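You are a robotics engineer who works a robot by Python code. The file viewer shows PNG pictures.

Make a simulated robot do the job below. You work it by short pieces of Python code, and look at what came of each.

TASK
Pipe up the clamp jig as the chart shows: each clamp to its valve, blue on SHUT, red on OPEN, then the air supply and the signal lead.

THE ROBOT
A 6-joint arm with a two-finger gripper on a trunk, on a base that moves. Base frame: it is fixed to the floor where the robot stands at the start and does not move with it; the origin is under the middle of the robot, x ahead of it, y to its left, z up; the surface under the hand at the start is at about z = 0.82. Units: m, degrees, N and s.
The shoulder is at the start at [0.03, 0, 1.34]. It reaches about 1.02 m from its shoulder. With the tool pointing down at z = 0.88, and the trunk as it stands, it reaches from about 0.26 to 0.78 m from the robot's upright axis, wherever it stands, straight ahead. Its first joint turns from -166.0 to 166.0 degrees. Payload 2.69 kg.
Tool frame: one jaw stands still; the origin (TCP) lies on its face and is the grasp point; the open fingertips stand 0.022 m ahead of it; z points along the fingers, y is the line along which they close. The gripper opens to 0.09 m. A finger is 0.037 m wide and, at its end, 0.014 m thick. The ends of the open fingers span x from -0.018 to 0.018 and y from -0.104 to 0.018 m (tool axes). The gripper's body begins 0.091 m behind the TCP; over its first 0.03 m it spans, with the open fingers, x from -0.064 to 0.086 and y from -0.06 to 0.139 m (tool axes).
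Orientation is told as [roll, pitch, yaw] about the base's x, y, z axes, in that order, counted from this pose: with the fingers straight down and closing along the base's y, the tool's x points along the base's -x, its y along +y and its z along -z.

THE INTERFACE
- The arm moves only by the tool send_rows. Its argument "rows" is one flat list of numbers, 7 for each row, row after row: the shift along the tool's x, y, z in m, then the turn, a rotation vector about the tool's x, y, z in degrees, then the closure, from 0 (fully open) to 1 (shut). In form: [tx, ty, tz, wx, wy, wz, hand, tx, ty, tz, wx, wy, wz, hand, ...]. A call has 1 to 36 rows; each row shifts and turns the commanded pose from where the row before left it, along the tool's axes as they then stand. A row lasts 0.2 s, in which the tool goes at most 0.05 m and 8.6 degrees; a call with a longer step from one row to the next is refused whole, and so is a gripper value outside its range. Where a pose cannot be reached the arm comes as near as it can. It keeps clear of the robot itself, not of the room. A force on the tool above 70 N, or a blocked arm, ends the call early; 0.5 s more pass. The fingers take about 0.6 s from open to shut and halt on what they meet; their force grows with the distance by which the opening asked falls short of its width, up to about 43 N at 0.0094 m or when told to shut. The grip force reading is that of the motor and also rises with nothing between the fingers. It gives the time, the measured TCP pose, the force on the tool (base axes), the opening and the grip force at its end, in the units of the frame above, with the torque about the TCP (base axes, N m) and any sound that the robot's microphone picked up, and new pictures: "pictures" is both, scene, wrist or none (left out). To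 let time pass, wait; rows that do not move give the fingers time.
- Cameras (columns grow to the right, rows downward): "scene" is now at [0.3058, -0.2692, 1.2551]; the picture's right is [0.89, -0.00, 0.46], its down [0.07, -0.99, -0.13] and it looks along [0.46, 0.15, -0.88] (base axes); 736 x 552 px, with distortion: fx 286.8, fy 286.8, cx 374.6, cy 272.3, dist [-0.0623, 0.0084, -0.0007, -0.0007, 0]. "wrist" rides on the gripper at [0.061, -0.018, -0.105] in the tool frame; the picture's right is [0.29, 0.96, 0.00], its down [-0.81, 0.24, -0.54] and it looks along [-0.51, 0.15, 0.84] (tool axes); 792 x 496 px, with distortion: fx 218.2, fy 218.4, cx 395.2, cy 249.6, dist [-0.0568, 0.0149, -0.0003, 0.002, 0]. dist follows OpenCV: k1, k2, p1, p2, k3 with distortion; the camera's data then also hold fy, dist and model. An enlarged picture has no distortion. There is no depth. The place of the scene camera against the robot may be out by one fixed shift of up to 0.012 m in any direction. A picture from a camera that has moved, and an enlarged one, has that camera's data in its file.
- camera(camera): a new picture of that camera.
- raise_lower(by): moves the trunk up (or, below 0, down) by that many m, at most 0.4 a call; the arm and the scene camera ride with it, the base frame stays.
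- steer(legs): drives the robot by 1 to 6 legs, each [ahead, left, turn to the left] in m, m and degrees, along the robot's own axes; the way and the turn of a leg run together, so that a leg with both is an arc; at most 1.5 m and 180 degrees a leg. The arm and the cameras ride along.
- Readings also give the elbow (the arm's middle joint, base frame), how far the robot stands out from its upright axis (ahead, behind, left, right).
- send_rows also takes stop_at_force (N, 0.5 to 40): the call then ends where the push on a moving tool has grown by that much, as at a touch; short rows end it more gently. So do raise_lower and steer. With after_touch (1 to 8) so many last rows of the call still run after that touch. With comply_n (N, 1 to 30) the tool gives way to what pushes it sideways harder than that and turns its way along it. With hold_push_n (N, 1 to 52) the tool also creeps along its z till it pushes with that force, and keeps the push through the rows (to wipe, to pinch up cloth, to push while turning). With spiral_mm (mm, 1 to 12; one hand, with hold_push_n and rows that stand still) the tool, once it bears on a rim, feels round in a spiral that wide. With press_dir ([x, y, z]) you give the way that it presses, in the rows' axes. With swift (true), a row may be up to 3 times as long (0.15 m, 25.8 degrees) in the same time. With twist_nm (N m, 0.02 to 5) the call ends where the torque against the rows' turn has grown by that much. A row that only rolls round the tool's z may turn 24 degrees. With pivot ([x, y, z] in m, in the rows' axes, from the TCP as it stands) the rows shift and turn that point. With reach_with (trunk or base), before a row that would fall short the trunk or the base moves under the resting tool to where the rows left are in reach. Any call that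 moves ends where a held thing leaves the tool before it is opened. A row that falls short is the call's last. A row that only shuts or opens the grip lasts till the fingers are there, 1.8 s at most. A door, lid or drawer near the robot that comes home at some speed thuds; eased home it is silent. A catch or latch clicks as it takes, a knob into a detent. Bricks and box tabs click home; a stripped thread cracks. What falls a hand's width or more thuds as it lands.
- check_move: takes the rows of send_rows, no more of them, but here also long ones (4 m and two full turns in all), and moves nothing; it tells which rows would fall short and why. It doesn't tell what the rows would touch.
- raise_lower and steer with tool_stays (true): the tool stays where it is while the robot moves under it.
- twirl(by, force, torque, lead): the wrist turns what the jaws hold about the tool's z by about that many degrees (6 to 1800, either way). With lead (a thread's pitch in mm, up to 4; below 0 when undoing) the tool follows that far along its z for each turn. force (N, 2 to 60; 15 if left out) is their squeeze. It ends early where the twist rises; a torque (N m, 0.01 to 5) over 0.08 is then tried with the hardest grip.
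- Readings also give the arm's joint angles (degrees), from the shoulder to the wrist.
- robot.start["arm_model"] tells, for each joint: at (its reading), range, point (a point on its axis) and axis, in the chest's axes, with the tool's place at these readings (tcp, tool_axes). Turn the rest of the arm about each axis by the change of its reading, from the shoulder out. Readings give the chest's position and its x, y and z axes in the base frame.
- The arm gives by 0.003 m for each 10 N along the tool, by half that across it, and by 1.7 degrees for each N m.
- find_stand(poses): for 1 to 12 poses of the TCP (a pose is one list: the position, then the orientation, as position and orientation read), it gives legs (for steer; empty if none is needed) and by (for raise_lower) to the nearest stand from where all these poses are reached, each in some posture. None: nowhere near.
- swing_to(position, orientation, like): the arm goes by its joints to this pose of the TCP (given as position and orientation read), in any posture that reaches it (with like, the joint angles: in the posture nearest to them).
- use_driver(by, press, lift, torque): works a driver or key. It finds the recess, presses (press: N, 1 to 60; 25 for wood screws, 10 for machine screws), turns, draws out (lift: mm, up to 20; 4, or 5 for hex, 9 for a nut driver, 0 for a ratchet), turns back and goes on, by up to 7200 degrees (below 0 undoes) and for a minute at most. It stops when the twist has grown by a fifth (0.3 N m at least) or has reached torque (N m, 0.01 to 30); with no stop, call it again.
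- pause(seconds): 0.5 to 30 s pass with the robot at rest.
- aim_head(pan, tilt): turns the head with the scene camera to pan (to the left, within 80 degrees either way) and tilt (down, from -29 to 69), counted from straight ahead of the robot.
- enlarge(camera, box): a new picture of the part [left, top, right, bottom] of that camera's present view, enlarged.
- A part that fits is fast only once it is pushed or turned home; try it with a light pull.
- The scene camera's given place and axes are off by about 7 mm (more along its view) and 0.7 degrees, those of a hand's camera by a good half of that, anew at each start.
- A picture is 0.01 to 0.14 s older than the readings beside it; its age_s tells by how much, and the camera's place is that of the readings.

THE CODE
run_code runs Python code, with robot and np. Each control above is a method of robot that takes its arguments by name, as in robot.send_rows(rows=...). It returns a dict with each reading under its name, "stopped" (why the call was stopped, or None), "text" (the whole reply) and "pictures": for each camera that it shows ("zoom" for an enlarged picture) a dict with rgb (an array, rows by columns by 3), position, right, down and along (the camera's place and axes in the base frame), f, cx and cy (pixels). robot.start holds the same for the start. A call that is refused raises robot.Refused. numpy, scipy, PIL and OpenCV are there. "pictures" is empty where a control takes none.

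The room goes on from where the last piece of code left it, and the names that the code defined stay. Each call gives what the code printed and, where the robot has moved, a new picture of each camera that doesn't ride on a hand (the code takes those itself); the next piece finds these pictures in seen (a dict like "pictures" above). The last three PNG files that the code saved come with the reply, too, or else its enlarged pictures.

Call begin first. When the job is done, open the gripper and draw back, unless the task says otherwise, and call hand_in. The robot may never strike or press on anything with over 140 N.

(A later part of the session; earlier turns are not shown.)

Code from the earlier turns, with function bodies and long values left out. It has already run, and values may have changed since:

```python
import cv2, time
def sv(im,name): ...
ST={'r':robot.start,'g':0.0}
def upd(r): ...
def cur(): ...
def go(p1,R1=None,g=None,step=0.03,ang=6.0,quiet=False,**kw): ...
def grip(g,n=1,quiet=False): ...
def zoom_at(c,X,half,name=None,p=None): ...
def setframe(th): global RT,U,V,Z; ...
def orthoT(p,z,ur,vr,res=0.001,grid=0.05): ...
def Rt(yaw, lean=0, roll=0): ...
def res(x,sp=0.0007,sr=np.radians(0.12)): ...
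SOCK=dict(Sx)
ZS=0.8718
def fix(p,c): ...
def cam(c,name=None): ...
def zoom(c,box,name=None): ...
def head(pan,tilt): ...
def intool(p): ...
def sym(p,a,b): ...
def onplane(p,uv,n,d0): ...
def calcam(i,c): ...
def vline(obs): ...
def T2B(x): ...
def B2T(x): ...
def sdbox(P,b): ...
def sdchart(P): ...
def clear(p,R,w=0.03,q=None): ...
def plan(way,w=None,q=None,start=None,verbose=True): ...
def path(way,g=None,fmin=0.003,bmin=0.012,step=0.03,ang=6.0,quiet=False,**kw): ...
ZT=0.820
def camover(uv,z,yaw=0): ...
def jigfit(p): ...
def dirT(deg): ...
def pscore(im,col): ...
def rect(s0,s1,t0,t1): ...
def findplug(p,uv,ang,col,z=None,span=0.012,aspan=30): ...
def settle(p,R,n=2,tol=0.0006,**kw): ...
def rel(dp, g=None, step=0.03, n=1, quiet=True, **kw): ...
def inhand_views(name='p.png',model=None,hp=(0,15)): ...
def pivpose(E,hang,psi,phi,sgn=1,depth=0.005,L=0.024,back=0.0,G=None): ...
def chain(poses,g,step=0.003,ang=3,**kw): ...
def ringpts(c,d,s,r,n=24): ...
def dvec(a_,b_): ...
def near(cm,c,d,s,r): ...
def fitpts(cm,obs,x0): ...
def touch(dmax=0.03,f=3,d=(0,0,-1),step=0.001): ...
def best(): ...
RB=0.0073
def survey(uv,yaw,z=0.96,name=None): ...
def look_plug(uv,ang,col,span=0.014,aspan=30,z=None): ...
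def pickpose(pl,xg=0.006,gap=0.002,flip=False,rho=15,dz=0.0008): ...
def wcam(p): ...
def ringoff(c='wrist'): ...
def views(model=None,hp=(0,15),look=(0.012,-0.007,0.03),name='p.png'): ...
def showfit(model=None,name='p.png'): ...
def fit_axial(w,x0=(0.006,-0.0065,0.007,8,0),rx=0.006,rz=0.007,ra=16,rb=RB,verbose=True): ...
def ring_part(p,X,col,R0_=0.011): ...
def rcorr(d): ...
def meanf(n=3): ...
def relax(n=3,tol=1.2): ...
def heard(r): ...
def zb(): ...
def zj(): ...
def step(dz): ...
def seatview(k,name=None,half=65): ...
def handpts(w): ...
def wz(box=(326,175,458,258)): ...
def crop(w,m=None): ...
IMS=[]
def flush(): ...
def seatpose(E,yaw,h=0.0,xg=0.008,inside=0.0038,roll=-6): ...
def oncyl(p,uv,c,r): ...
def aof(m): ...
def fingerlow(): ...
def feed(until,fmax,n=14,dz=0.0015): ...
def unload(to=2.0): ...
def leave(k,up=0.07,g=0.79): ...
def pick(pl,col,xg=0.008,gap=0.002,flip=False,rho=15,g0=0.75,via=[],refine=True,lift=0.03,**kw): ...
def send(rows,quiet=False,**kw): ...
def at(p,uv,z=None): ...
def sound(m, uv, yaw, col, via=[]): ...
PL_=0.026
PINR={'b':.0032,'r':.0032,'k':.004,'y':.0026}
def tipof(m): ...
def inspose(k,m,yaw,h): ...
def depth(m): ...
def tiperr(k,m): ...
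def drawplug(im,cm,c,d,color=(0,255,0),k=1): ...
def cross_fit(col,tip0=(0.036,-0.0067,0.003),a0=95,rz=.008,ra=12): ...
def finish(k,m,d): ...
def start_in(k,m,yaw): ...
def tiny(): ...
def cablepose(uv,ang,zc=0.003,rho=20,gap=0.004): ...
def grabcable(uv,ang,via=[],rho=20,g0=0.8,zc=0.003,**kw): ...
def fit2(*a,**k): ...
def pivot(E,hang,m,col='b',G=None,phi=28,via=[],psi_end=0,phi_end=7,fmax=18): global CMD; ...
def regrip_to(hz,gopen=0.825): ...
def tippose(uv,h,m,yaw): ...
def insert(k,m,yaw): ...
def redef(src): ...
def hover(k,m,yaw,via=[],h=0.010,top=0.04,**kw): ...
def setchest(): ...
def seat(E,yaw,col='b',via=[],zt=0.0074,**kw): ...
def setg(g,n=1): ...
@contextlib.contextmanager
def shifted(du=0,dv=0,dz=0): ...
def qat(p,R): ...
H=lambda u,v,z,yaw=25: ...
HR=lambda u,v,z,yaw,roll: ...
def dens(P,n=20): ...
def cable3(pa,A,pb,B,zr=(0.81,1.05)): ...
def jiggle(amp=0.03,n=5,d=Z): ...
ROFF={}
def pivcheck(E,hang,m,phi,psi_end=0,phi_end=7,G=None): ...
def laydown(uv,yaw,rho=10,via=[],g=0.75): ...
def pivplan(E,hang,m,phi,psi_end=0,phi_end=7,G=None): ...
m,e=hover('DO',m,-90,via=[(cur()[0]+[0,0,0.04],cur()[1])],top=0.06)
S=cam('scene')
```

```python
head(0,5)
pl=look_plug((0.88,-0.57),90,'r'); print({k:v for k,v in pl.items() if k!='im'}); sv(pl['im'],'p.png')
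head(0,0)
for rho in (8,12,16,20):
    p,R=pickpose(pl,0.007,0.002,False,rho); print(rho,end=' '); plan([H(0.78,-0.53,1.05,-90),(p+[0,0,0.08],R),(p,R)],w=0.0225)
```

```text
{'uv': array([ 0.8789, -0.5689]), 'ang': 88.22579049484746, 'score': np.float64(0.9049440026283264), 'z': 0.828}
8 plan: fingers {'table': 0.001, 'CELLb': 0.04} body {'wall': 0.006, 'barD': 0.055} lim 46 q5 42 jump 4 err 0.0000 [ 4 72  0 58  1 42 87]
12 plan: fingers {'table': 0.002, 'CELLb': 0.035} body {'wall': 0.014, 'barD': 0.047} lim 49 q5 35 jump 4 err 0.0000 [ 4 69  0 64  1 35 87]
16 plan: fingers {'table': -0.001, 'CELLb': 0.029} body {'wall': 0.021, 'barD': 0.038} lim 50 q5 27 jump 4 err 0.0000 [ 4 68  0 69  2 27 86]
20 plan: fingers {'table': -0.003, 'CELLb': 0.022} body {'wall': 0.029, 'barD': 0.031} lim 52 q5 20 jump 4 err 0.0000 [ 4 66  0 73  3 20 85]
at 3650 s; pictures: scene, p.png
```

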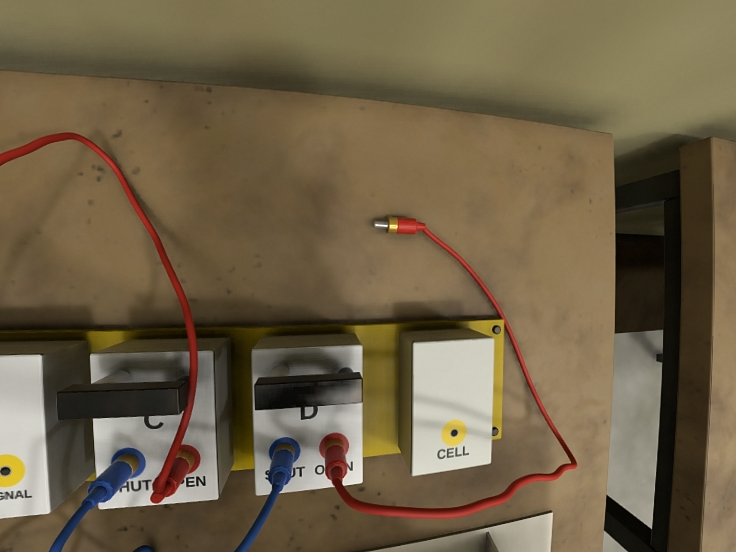

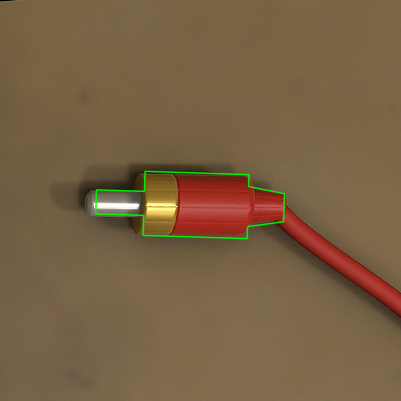

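```python
pl['uv']=pl['uv']+[0,0.0015]
head(0,10)
pick(pl,'r',xg=0.007,rho=14,g0=0.75,via=[H(0.78,-0.53,1.05,-90)]); flush(); W=cam('wrist','w.png')
```

```text
plan: fingers {'table': 0.001, 'CELLb': 0.032} body {'wall': 0.028, 'barD': 0.042} lim 50 q5 31 jump 1 err 0.0000 [ 4 68  0 66  1 31 86]
wrist re-find: side -0.9 along 0.6 ang 0.3 score 0.84
touch height over the bench 0.0006
width 0.0115 0.0115 41.0
at 3662 s; pictures: scene, p.png, w.png
```

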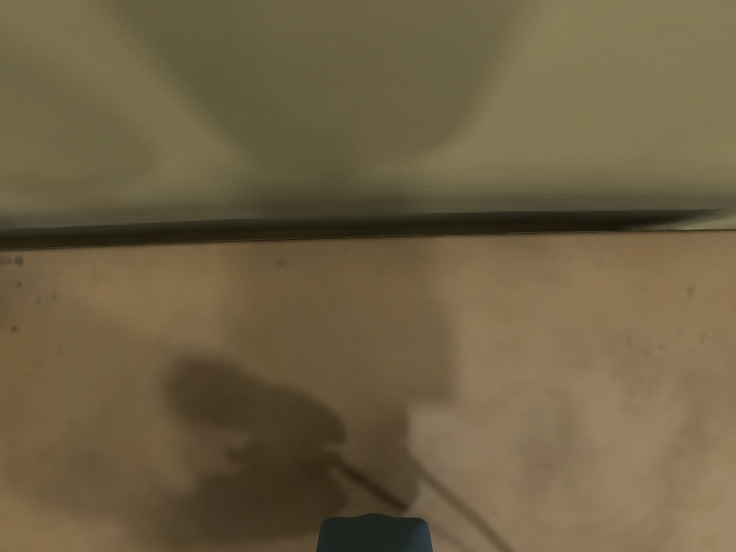

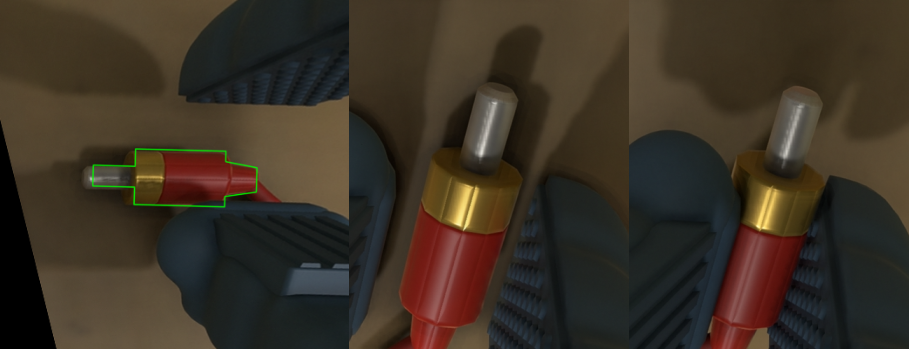

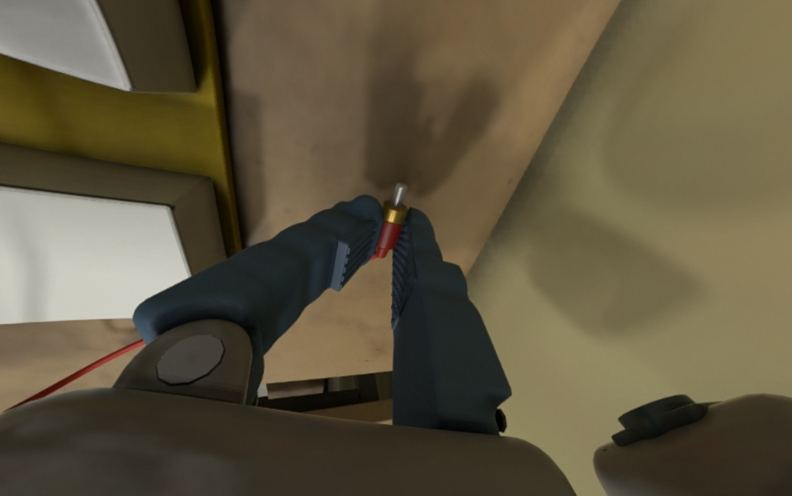

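```python
path([HR(0.85,-0.60,0.93,-90,10),H(0.79,-0.61,0.94,-90)],step=0.012,quiet=True)
head(-25,25); W=cam('wrist','w.png'); print(ST['r']['width'])
```

```text
0.0115
at 3666 s; pictures: scene, w.png
```

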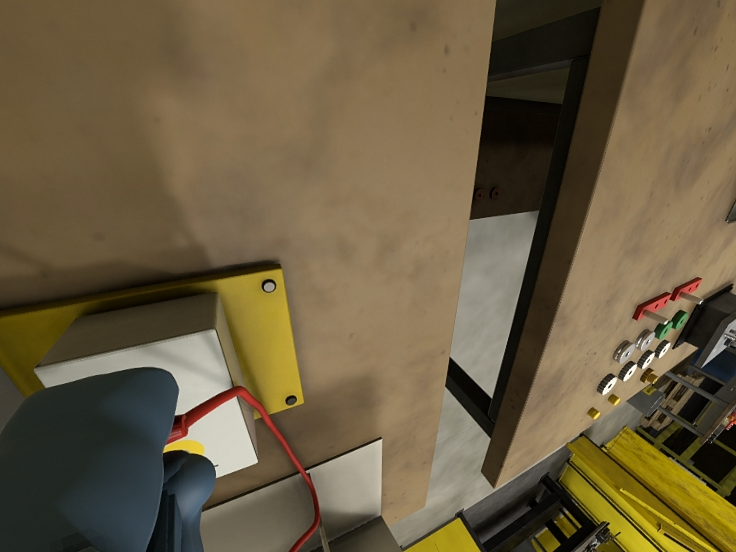

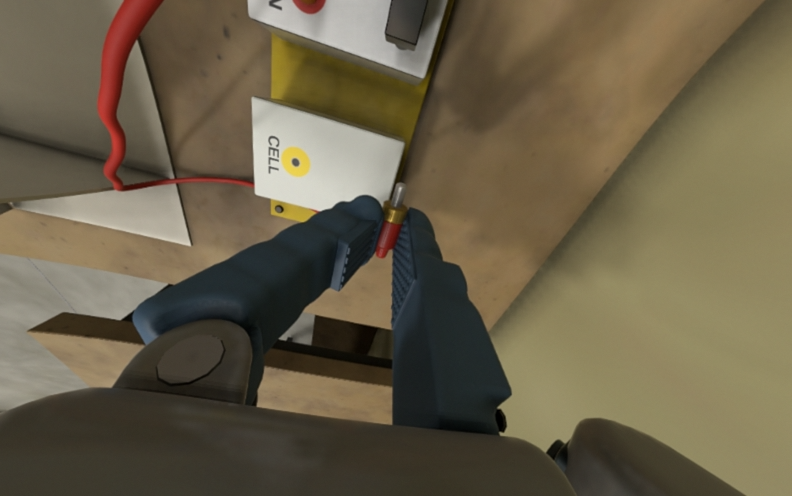

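```python
head(0,0)
m=seat((0.7825,-0.603),-90,'r',top=0.03,xg=0.007,roll=-2); print(m); flush()
```

```text
plan: fingers {'CELLb': -0.0, 'plate': 0.032} body {'barD': 0.066, 'wall': 0.079} lim 58 q5 45 jump 1 err 0.0001 [ 7 60  0 77  0 45 83]
seat: contact at plug depth 15.1 mm side err [-0.1  0.4]
[g1.000 zc 14.1 F 1 w 11.5 N 41] [g1.000 zc 14.0 F 4 w 11.5 N 41] [g1.000 zc 14.0 F 8 w 11.5 N 41] [g0.866 zc 9.8 F -0 w 13.8 N 9] [g0.866 zc 9.4 F 5 w 13.8 N 9] [g0.866 zc 8.9 F 10 w 13.8 N 10] [g0.866 zc 8.7 F 13 w 13.8 N 9] [g0.866 zc 7.3 F 13 w 13.8 N 10]
width 0.0133 39.8
in hand: middle [ 5.2 -6.7  8.1] a 90.4 b -0.0 tip [31.2 -6.7  7.9] score 0.88
(array([ 0.0052, -0.0067,  0.0081]), array([ 1.    , -0.0006, -0.0069]))
at 3689 s; pictures: scene, p.png
```

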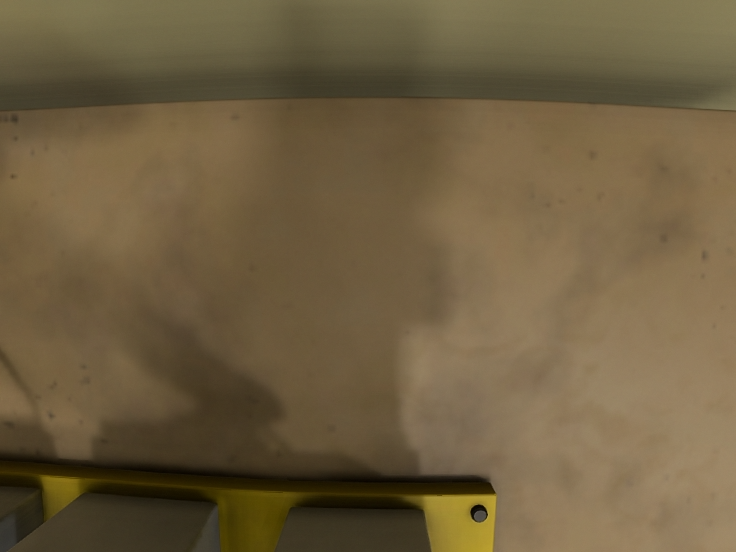

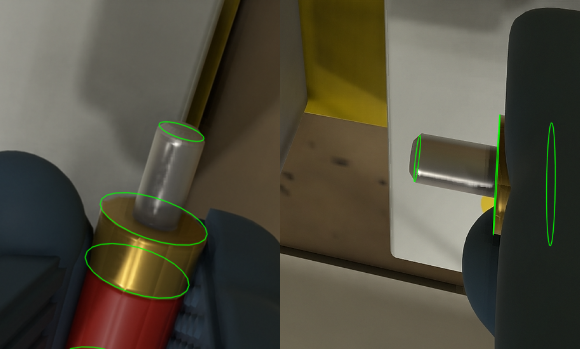

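```python
m=pivot((0.765,-0.635),90,m,'r',phi=27,via=[H(0.775,-0.655,0.94,-90)])
m=sound(m,(0.762,-0.612),-90,'r',via=[(cur()[0]+[0,0,0.03],cur()[1])]); print(m,tipof(m)); flush()
with shifted(0,0.38,0): yaws('O2',m,(-110,-100,-90,-80,-70,70,80,90,100,110))
W=cam('wrist','w.png')
```

```text
plan: fingers {'CELLb': 0.002, 'plate': 0.026} body {'barD': 0.026, 'plugDO': 0.052} lim 52 q5 40 jump 5 err 0.0001 [  8  56   0  83 -11  40  90]
pivot: psi0 59 start err [ 0.9 -1.1 -0. ] face met -1.3 mm late 
force 10.8 [-4.7, -10.0, 1.1] 0.0136 18.8
  mid err [-0.4 -3.4 -0.5]
force 5.3 [-0.5, -5.3, 0.5] 0.0136 18.3
in hand: middle [-5.  -6.2 19.4] a 28.5 b -0.7 tip [ 7.4 -6.5 42.3] score 0.83
0.0136 18.5
tip depth by touch 39.4 finger over box 11.7
in hand: middle [-3.5 -6.1 16.1] a 26.4 b 0.0 tip [ 8.  -6.1 39.4] score 0.73
(array([-0.0035, -0.0061,  0.0161]), array([0.4444, 0.    , 0.8958])) [ 0.008  -0.0061  0.0394]
-110 | F plugO1 -2 plugS2 6 | B barB 41 plugO1 68 | q [ -8  61   0  76 -27  59 135]
-100 | F plugS2 3 plugS1 3 | B barB 40 plugBO 64 | q [ -8  59   0  81 -32  53 130]
-90 | F plugS2 1 plugS1 1 | B barB 42 plugBO 56 | q [ -9  57   0  86 -36  48 126]
-80 | F plugO1 -1 plugS2 -1 | B barB 50 plugBO 53 | q [ -9  55   0  91 -41  42 122]
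-70 | F plugO1 -4 plugS2 -4 | B plugBO 56 barB 62 | q [ -9  53   0  95 -47  36 119]
70 | F plugO3 -2 plugS3 13 | B plugS4 49 plugO4 53 | q [  13   53    0   96   47   37 -122]
80 | F plugO3 4 plugS3 15 | B plugO4 50 plugS4 55 | q [  13   54    0   92   41   43 -126]
90 | F plugO3 4 plugS2 16 | B plugO4 50 plugS4 57 | q [  13   56    0   87   35   49 -129]
100 | F plugO3 -1 plugS2 15 | B plugO4 53 plugS4 55 | q [  12   58    0   82   31   54 -134]
110 | F plugO3 -4 plugS2 14 | B plugS4 45 plugS3 54 | q [  12   60    0   77   26   60 -139]
at 3715 s; pictures: scene, p.png, w.png
```

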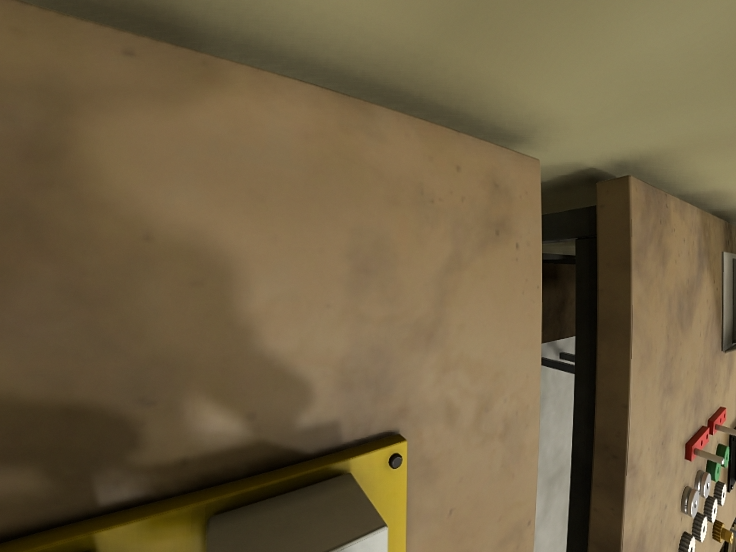

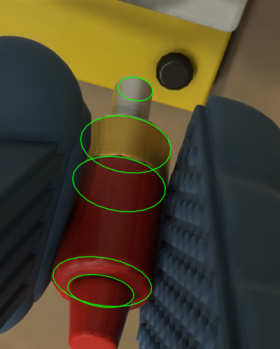

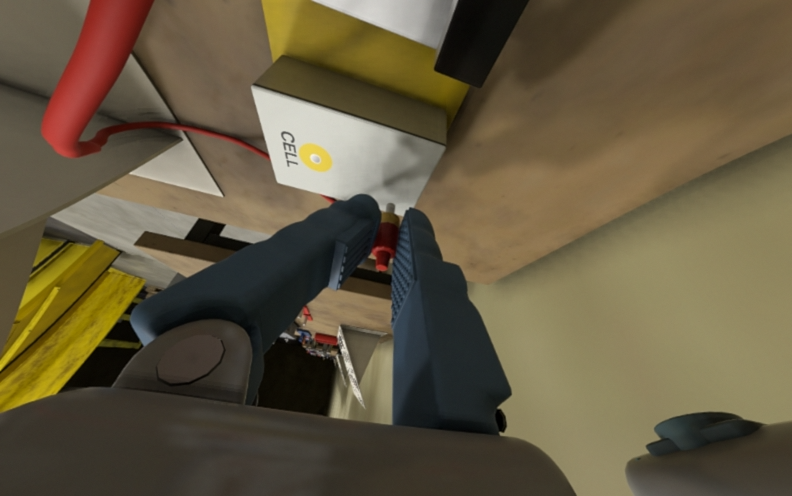

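```python
def straighten(E,hang,m,col,by,depth=0.0055):
    h=dirT(hang); R=Rt(hang+180); tp=tipof(m)
    p=T2B((E[0],E[1],ZS-depth))-0.009*h-R@tp
    t,Rc=cur()
    path([(t+[0,0,0.01],Rc),(p+[0,0,0.025],R),(p+[0,0,0.012],R)],step=0.01,ang=4,quiet=True); setg(0.89)
    r=go(p,R,step=0.002,stop_at_force=4,quiet=True); assert not r['stopped']
    r=rel(h*0.013,step=0.0008,stop_at_force=2.5); print('face at',np.round((cur()[0]-p)@RT*1e3,1),bool(r['stopped'])); assert r['stopped']
    t0=cur()[0]; log=[]
    for i in range(10):
        rel(h*0.0018+[0,0,0.0002],n=2); f=meanf(2); s=(cur()[0]-t0)@h; log.append('%.1f:%.0f'%(s*1e3,-f@h))
        if s>by or -f@h>16: break
    print(*log); rel(-0.005*h+[0,0,0.002],step=0.003); rel([0,0,0.02],step=0.008)
    a=aof(m)-np.degrees(s/0.028)
    w=wz((326,185,458,268)); m=fit2(w,(tp[0]-s,-0.0067,tp[2]+0.001),a,rx=.007,rz=.003,ra=12,rp=PINR[col]); IMS.append(crop(w,m)); grip(0.945,2,quiet=True); return m
m=straighten((0.765,-0.635),90,m,'r',0.007)
m=sound(m,(0.762,-0.612),-90,'r'); print(m,tipof(m)); flush()
```

```text
face at [-0.5  3.6  1.7] True
0.9:5 3.5:5 4.2:5 6.5:5 8.1:5
in hand: middle [-6.6 -6.4 18.4] a 13.1 b 0.2 tip [-0.7 -6.3 43.7] score 0.79
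tip depth by touch 41.4 finger over box 15.0
in hand: middle [-5.5 -6.4 16.1] a 13.1 b -0.3 tip [ 0.4 -6.5 41.4] score 0.71
(array([-0.0055, -0.0064,  0.0161]), array([ 0.2264, -0.0044,  0.974 ])) [ 0.0004 -0.0065  0.0414]
at 3738 s; pictures: scene, p.png
```

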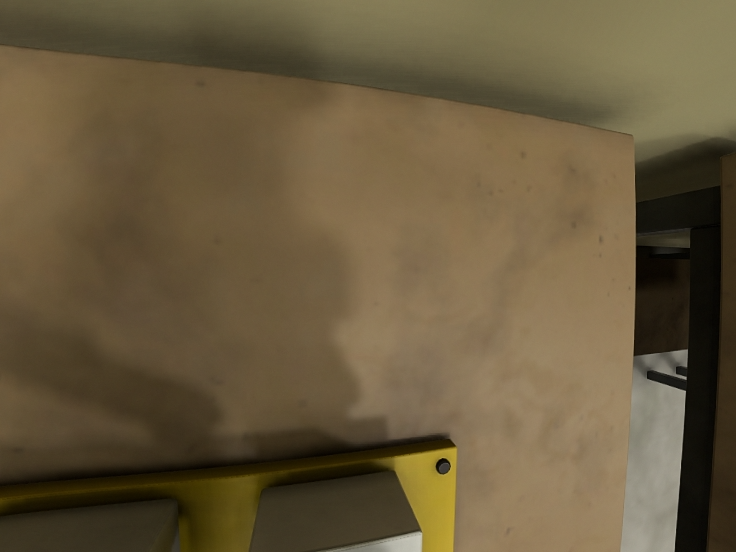

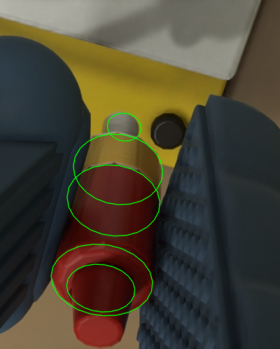

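```python
m=pushback(m,0.004,'r'); print(m,tipof(m)); flush()
with shifted(0,0.38,0): yaws('O2',m,(-110,-100,-90,-80,-70,70,80,90,100,110))
```

```text
0.0:2/13.6 0.1:5/13.6 0.1:8/13.6 0.9:10/13.6 1.6:14/13.6 1.7:16/13.6 1.5:18/13.6 1.6:20/13.6 1.7:22/13.6 2.3:23/13.6 3.4:25/13.6 3.7:26/13.6 4.8:26/13.6
slid 4.1 0.013
in hand: middle [-5.8 -6.5 12.1] a 13.0 b 0.1 tip [ 0.1 -6.4 37.4] score 0.76
(array([-0.0058, -0.0065,  0.0121]), array([0.2247, 0.0015, 0.9744])) [ 0.0001 -0.0064  0.0374]
-110 | F plugO1 1 plugS2 4 | B barB 69 plugO1 72 | q [ -3  57   0  83 -16  47 125]
-100 | F plugS2 1 plugS1 6 | B barB 68 plugO1 72 | q [ -4  55   0  85 -18  44 117]
-90 | F plugS2 -1 plugS1 6 | B barB 69 plugO1 72 | q [ -4  54   0  88 -20  40 110]
-80 | F plugS2 -2 plugO1 3 | B plugO1 72 plugS1 73 | q [ -4  53   0  90 -22  37 102]
-70 | F plugS2 -4 plugO1 -0 | B plugS1 71 plugO1 73 | q [ -4  52   0  93 -23  33  93]
70 | F plugO3 1 plugS2 13 | B plugS2 65 plugO4 65 | q [  7  52   0  95  24  33 -98]
80 | F plugO3 6 plugS2 15 | B plugO4 64 plugS2 65 | q [   8   52    0   93   22   36 -106]
90 | F plugO3 7 plugS2 16 | B plugS3 64 plugO4 64 | q [   8   54    0   90   21   40 -114]
100 | F plugO3 3 plugS2 15 | B plugS3 58 plugS4 64 | q [   8   55    0   88   18   43 -122]
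110 | F plugO3 -0 plugS2 14 | B plugS4 53 plugS3 55 | q [   7   56    0   85   16   46 -129]
at 3765 s; pictures: scene, p.png
```

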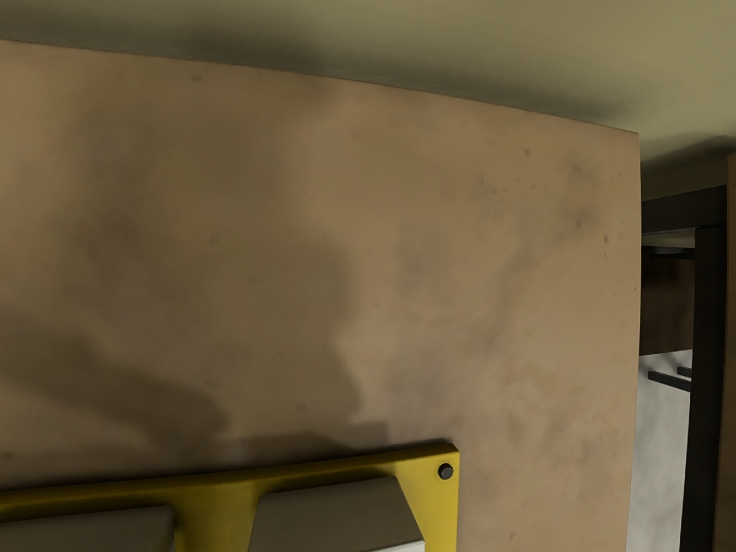

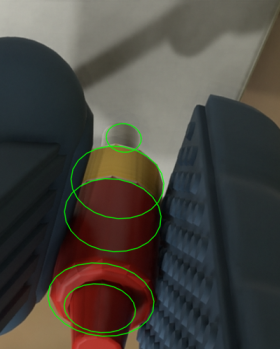

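```python
path([H(0.78,-0.62,1.08,-90),H(0.85,-0.56,1.20,-80),H(0.87,-0.42,1.22,-45)],step=0.015)
head(0,35); W=cam('wrist','w.png'); print(ST['r']['width'],ST['r']['force'])
```

```text
plan: fingers {'CELLb': 0.041, 'barD': 0.064} body {'wall': 0.022, 'barD': 0.098} lim 20 q5 44 jump 4 err 0.0000 [-8 58  0 27  0 95 53]
clock: 3773.0 | position: [0.7556, -0.6006, 1.2198] | orientation: [0.0, -0.1, -57.7] | force: [0.2, -0.4, -0.6] | wrist_torque: [0.04, -0.01, -0.03] | width: 0.013 | gripper_force: 42.4 | joint angles: [-8.5, 56.0, 0.0, 29.8, -0.1, 93.9, 53.4] | joints allow a turn about the tool's z of: [110.0, -220.0] | stops so far: 1, the hardest at 102 N
0.013 [-0.4, -0.6, 0.8]
at 3774 s; pictures: scene, w.png
```

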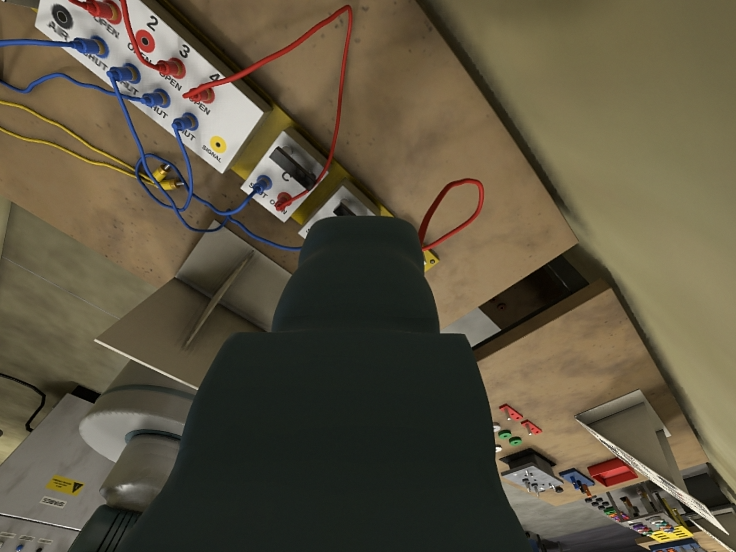

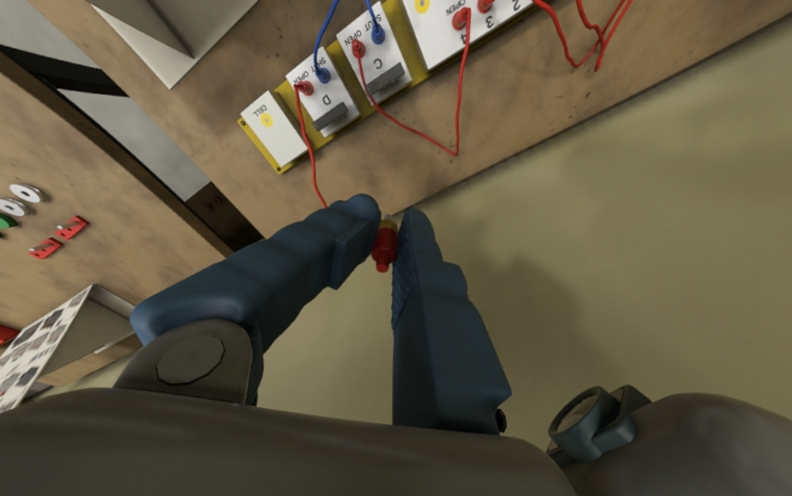

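```python
upd(robot.steer(legs=[[0,0.17,0]],tool_stays=True)); setchest()
path([H(0.84,-0.28,1.13,-10)],step=0.015,quiet=True); IMS.append(cam('wrist')['rgb'][:400,150:600])
upd(robot.steer(legs=[[0,0.17,0]],tool_stays=True)); setchest()
path([H(0.80,-0.20,1.09,45)],step=0.015,quiet=True); IMS.append(cam('wrist')['rgb'][:400,150:600])
path([H(0.76,-0.165,1.06,87)],step=0.015,quiet=True); IMS.append(cam('wrist')['rgb'][:400,150:600]); flush()
head(0,30)
```

```text
base [ 0.116 -0.354] -12.8
base [ 0.112 -0.183] -12.5
at 3792 s; pictures: scene, p.png
```

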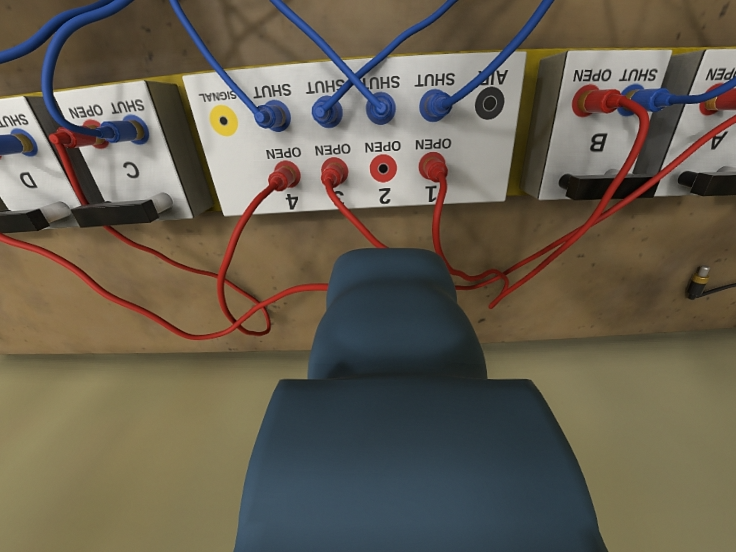

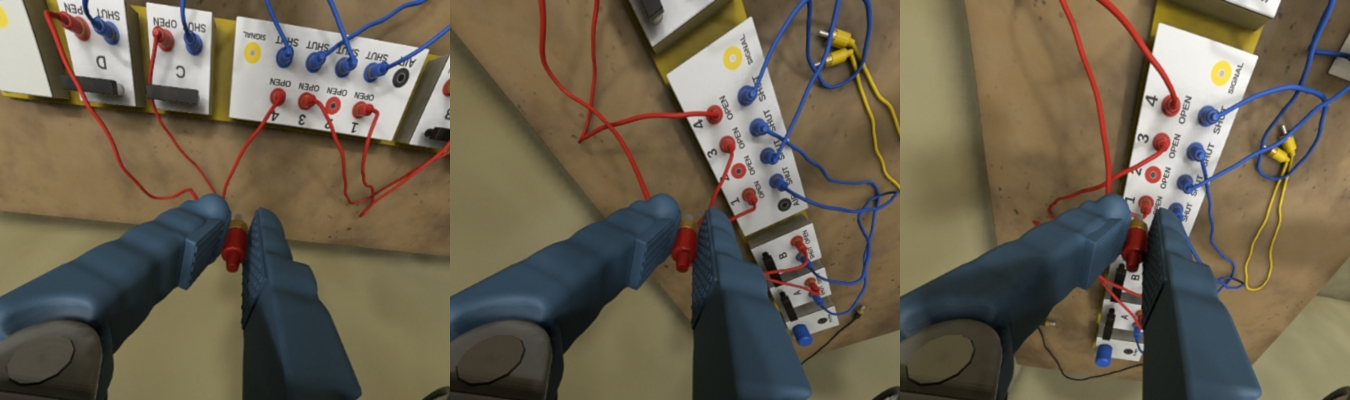

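```python
head(0,10)
yaws('O2',m,(82,87,92))
p,R=inspose('O2',m,87,0.05)
path([(p+[0,0,0.05],R),(p,R)],step=0.012)
head(0,25); W=cam('wrist','w.png'); z=zoom('wrist',[250,120,480,330],'z.png')
```

```text
82 | F plugO3 7 plugS2 15 | B plugS2 55 plugS3 59 | q [   4   52    0   93   23   36 -105]
87 | F plugO3 8 plugS2 16 | B plugS2 56 plugS3 56 | q [   5   53    0   91   22   38 -109]
92 | F plugO3 6 plugS2 16 | B plugS3 53 plugS2 57 | q [   5   53    0   90   21   40 -113]
plan: fingers {'plugO3': 0.031, 'plugS2': 0.034} body {'plugS2': 0.106, 'plugS3': 0.107} lim 55 q5 43 jump 5 err 0.0000 [   5   47    0   92   19   43 -106]
clock: 3797.7 | position: [0.6859, -0.3304, 0.9577] | orientation: [0.0, -13.1, 74.1] | force: [0.8, -0.3, -0.4] | wrist_torque: [-0.02, -0.02, 0.0] | width: 0.013 | gripper_force: 42.7 | joint angles: [4.2, 46.4, 0.0, 93.0, 19.6, 42.3, -105.8] | joints allow a turn about the tool's z of: [270.0, -60.0] | stops so far: 1, the hardest at 102 N
at 3799 s; pictures: scene, w.png, z.png
```

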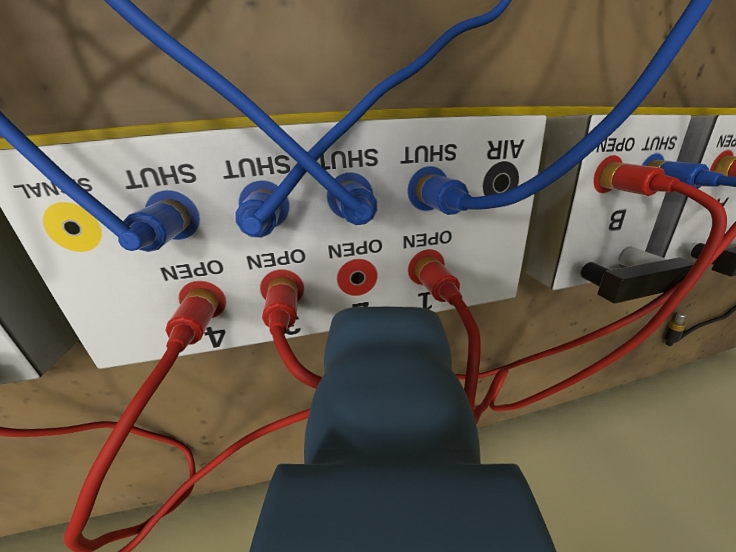

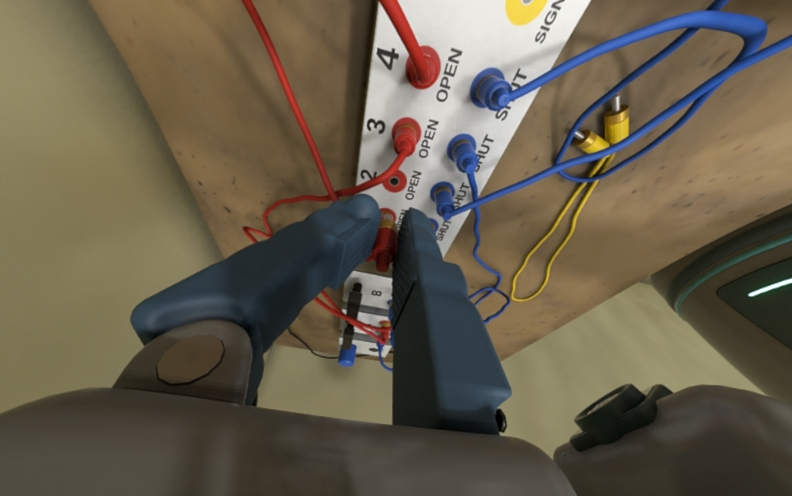

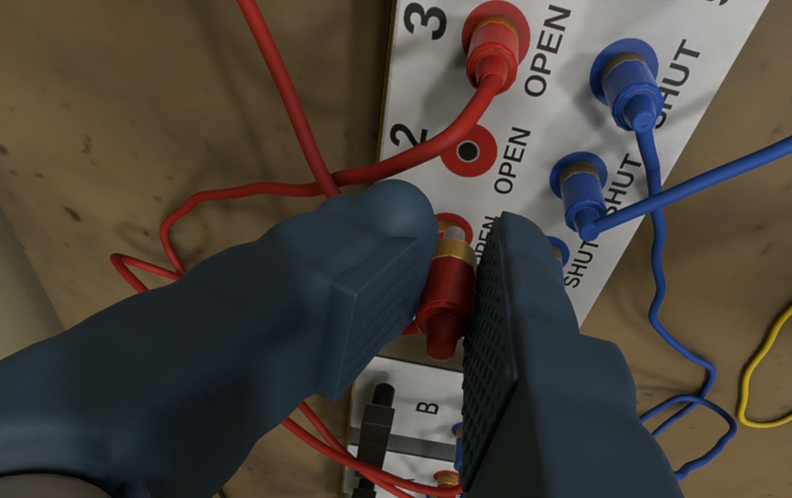

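```python
head(0,15)
m,e=hover('O2',m,87,top=0.0,h=0.014); print(e,ST['r']['force'],ROFF.get('O2')); flush(); W=cam('wrist','w.png')
```

```text
plan: fingers {'Vb': 0.005, 'plugO3': 0.009} body {'plugS3': 0.056, 'plugS2': 0.056} lim 55 q5 38 jump 1 err 0.0001 [   5   52    0   91   21   38 -109]
in hand: middle [-5.7 -6.5 12.1] a 13.2 b 0.4 tip [ 0.2 -6.3 37.4] score 0.68
to socket (u,v,z) mm [ -1.8   0.7 -15.8] r 11.1 n 27
[-0.0016  0.0011 -0.0158] [0.7, 0.3, -0.5] [-0.0014  0.0009  0.    ]
at 3802 s; pictures: scene, p.png, w.png
```

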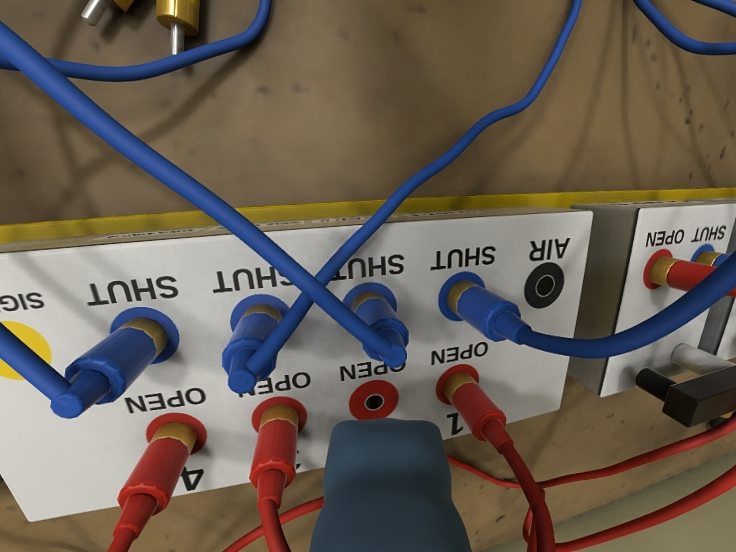

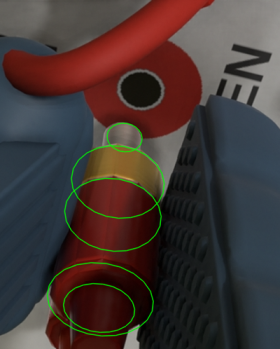

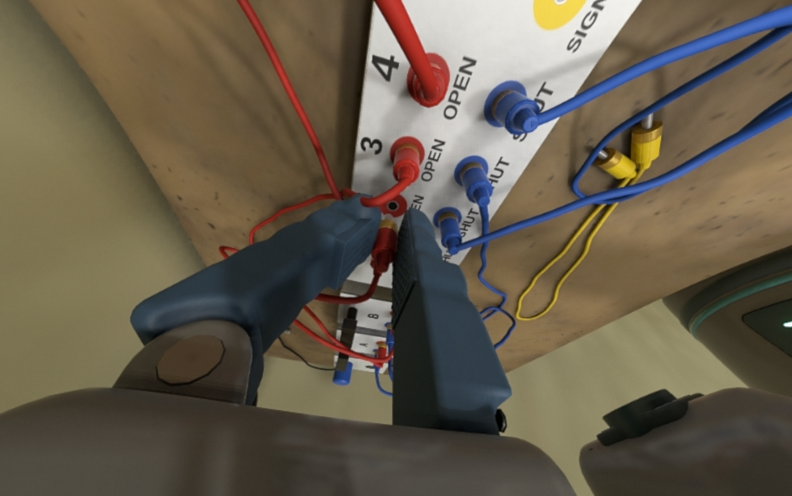

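```python
def hole(k,show=True):
    w=wcam(zoom('wrist',[346,180,438,238])); s=B2T(SOCK[k]); res=0.0001
    im=orthoT(w,ZS,(s[0]-0.012,s[0]+0.012),(s[1]-0.012,s[1]+0.012),res=res,grid=0).astype(float)
    g=cv2.GaussianBlur(im.min(axis=2),(0,0),1.2); n=g.shape[0]; best=None
    th=np.linspace(0,2*np.pi,48,endpoint=False)
    from scipy.ndimage import map_coordinates as mc
    for r in np.arange(34,50,1.):
        cy,cx=np.mgrid[n/2-35:n/2+35:1.,n/2-35:n/2+35:1.]
        ring=lambda rr: np.array([mc(g,[cy+rr*np.sin(t),cx+rr*np.cos(t)],order=1) for t in th])
        sc=np.clip(ring(r)-0.5*(ring(r-7)+ring(r+7)),0,40).mean(axis=0); i=np.unravel_index(sc.argmax(),sc.shape)
        if best is None or sc[i]>best[0]: best=(sc[i],cy[i],cx[i],r)
    sc,cy,cx,r=best; o=(0.012-cy*res)*U+(0.012-cx*res)*V
    v=im.astype(np.uint8).copy(); cv2.circle(v,(int(cx),int(cy)),int(r),(0,255,0),1)
    if show: IMS.append(cv2.resize(v,(349,349)))
    print('hole off',np.round(o@RT*1e3,2)[:2],'r %.1f score %.0f'%(r*res*1e3,sc)); return o,sc
o,sc=hole('O2'); flush()
```

```text
hole off [-1.45  0.85] r 4.1 score 40
at 3802 s; pictures: p.png
```

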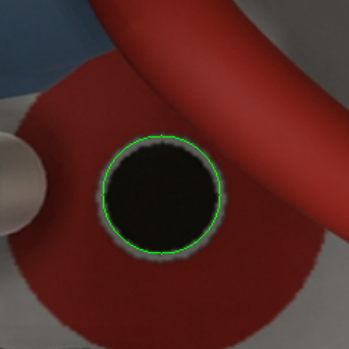

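```python
ROFF['O2']=o; NMIN=60
try: insert('O2',m,87)
finally: NMIN=22
flush()
```

```text
to socket (u,v,z) mm [-2.2  0.6 -4.5] (last ring)
to socket (u,v,z) mm [-3.6 -1.6 -3.9] (last ring)
to socket (u,v,z) mm [ 1.3  0.3 -1.6] (last ring)
to socket (u,v,z) mm [ 2.2  1.6 -3.2] (last ring)
38.3:-0(0) 37.7:-0(0) 36.2:0(0) 34.5:1(2) 33.7:3(2) 32.0:4(2) 30.8:3(2) 30.3:4(2) 29.0:5(2) 29.0:8(0) 27.2:9(1) 27.9:12(1) 25.4:10(1) []
depth 11.0 finger over box 0.3
regrip at 30.3 0.0128
30.3:1(3) 30.2:6(3) 30.1:9(1) 29.4:10(1)* 29.4:12(4) 29.3:17(2) 29.3:19(1) 29.2:21(1) ['heard: snap']
29.1:25(1) []
finger over box 4.0
O2 snap
at 3842 s; pictures: scene, p.png
```

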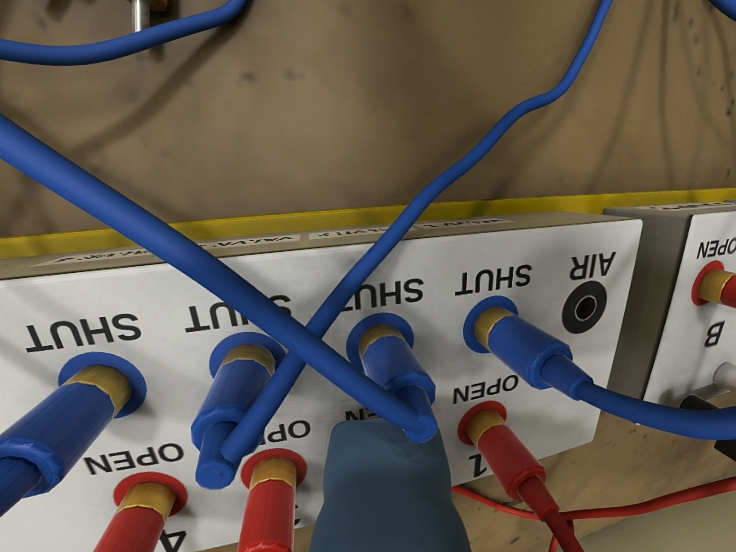

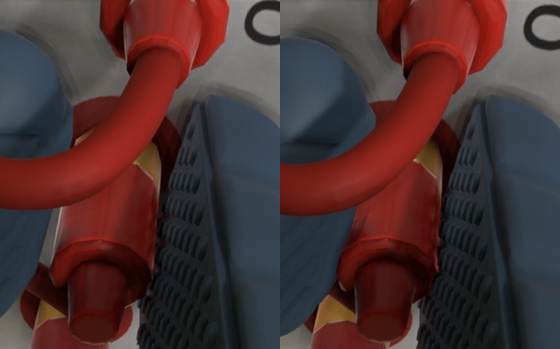

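```python
leave('O2',up=0.06); IMS.append(cam('wrist')['rgb'][:400,150:600]); rel([0,0,0.12],step=0.012); print(ST['r']['force']); IMS.append(cam('wrist')['rgb'][:400,150:600]); flush()
head(0,25)
```

```text
force [-0.2, 0.5, 0.6]
[0.0, 0.1, 0.4]
at 3848 s; pictures: scene, p.png
```

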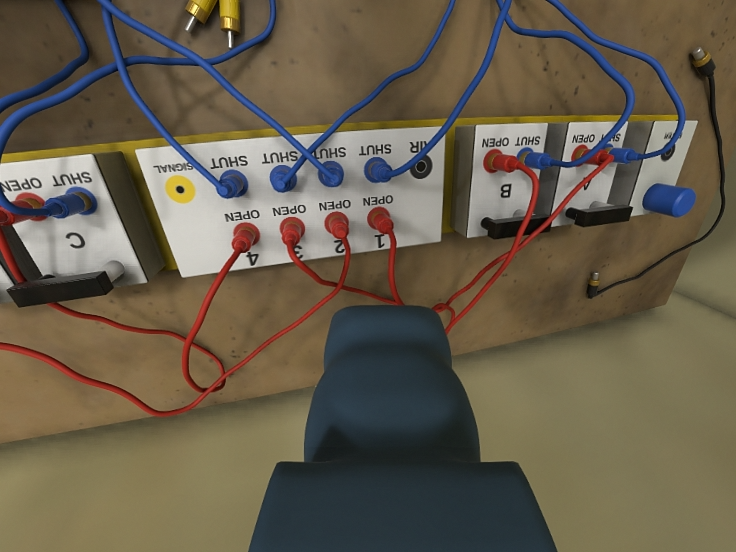

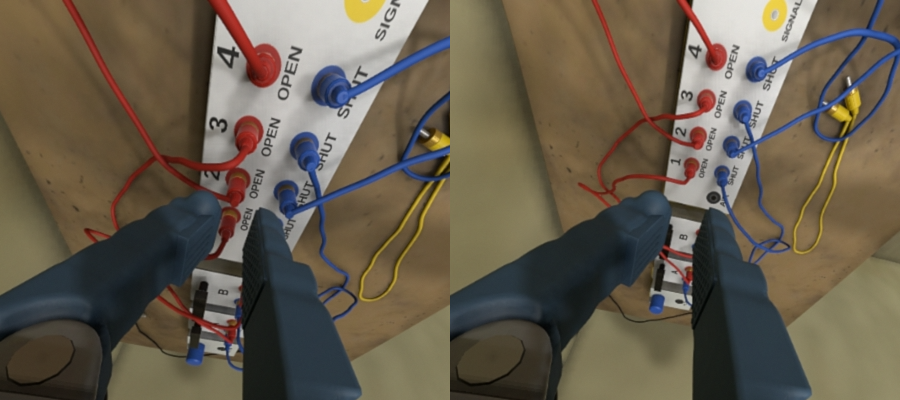

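```python
path([H(0.72,-0.15,1.18,45),H(0.68,-0.10,1.20,0)],step=0.025,quiet=True)
upd(robot.steer(legs=[[0.005,0.28,0]])); setchest()
p,R=camover((0.74,0.33),1.15,0); path([(p,R)],quiet=True)
head(0,10); S=cam('scene'); sv(orthoT(S,ZT+0.004,(0.45,1.02),(-0.05,0.55)),'o.png')
```

```text
base [0.117 0.101] -12.7
at 3857 s; pictures: scene, o.png
```

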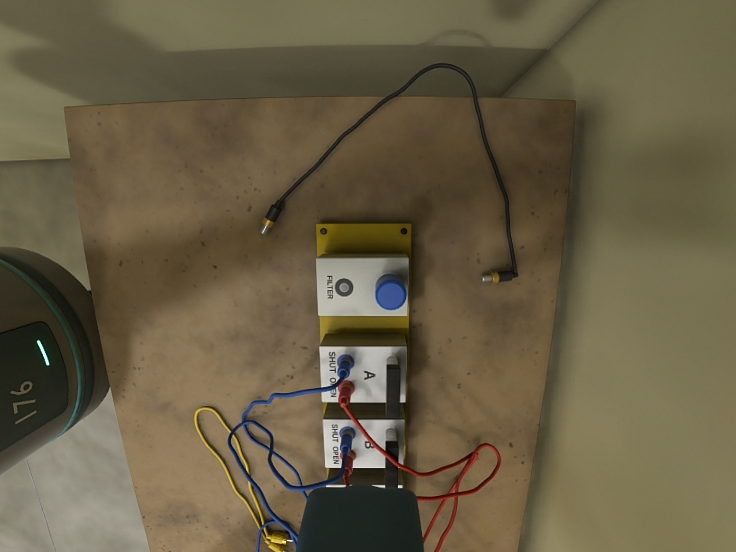

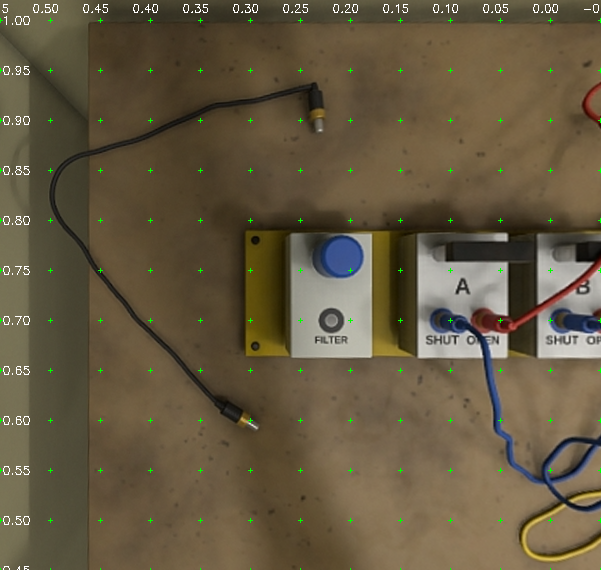

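```python
print(PINR,RB,PL_)
p,R=camover((0.62,0.32),1.02,0); path([(p,R)],quiet=True); head(0,0)
pl=look_plug((0.606,0.314),-122,'k'); print({k:v for k,v in pl.items() if k!='im'}); sv(pl['im'],'p.png')
Zp=zoom_at('scene',T2B((0.606,0.314,ZT+RB)),62); sv(orthoT(Zp,ZT+RB,(0.57,0.65),(0.27,0.36),res=0.00015,grid=0.01),'o.png')
```

```text
{'b': 0.0032, 'r': 0.0032, 'k': 0.004, 'y': 0.0026} 0.0073 0.026
{'uv': array([0.6083, 0.3147]), 'ang': -121.6642350736651, 'score': np.float64(0.5524923205375671), 'z': 0.828}
at 3860 s; pictures: scene, p.png, o.png
```

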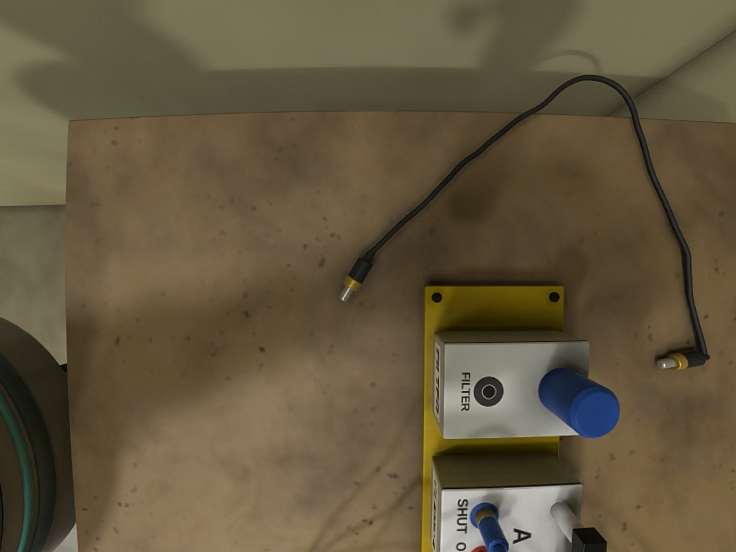

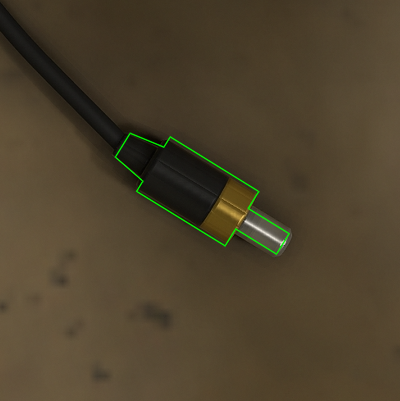

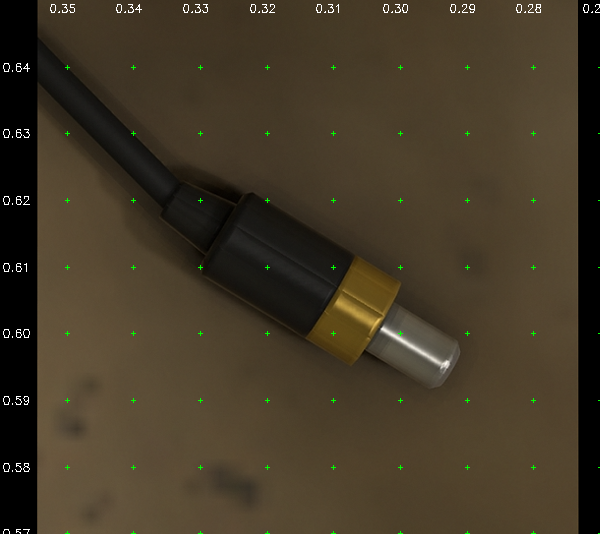

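```python
pick(pl,'k',xg=0.007,rho=10,g0=0.75,via=[H(0.60,0.28,1.02,40)]); flush(); W=cam('wrist','w.png')
```

```text
plan: fingers {'table': 0.002, 'plate': 0.017} body {'FILb': 0.06, 'knob': 0.081} lim 43 q5 30 jump 2 err 0.0000 [-22  54   0 104  17  30 -52]
wrist re-find: side 1.8 along 0.1 ang -2.1 score 0.60
touch height over the bench -0.0015
width 0.0117 0.0117 40.0
at 3871 s; pictures: scene, p.png, w.png
```

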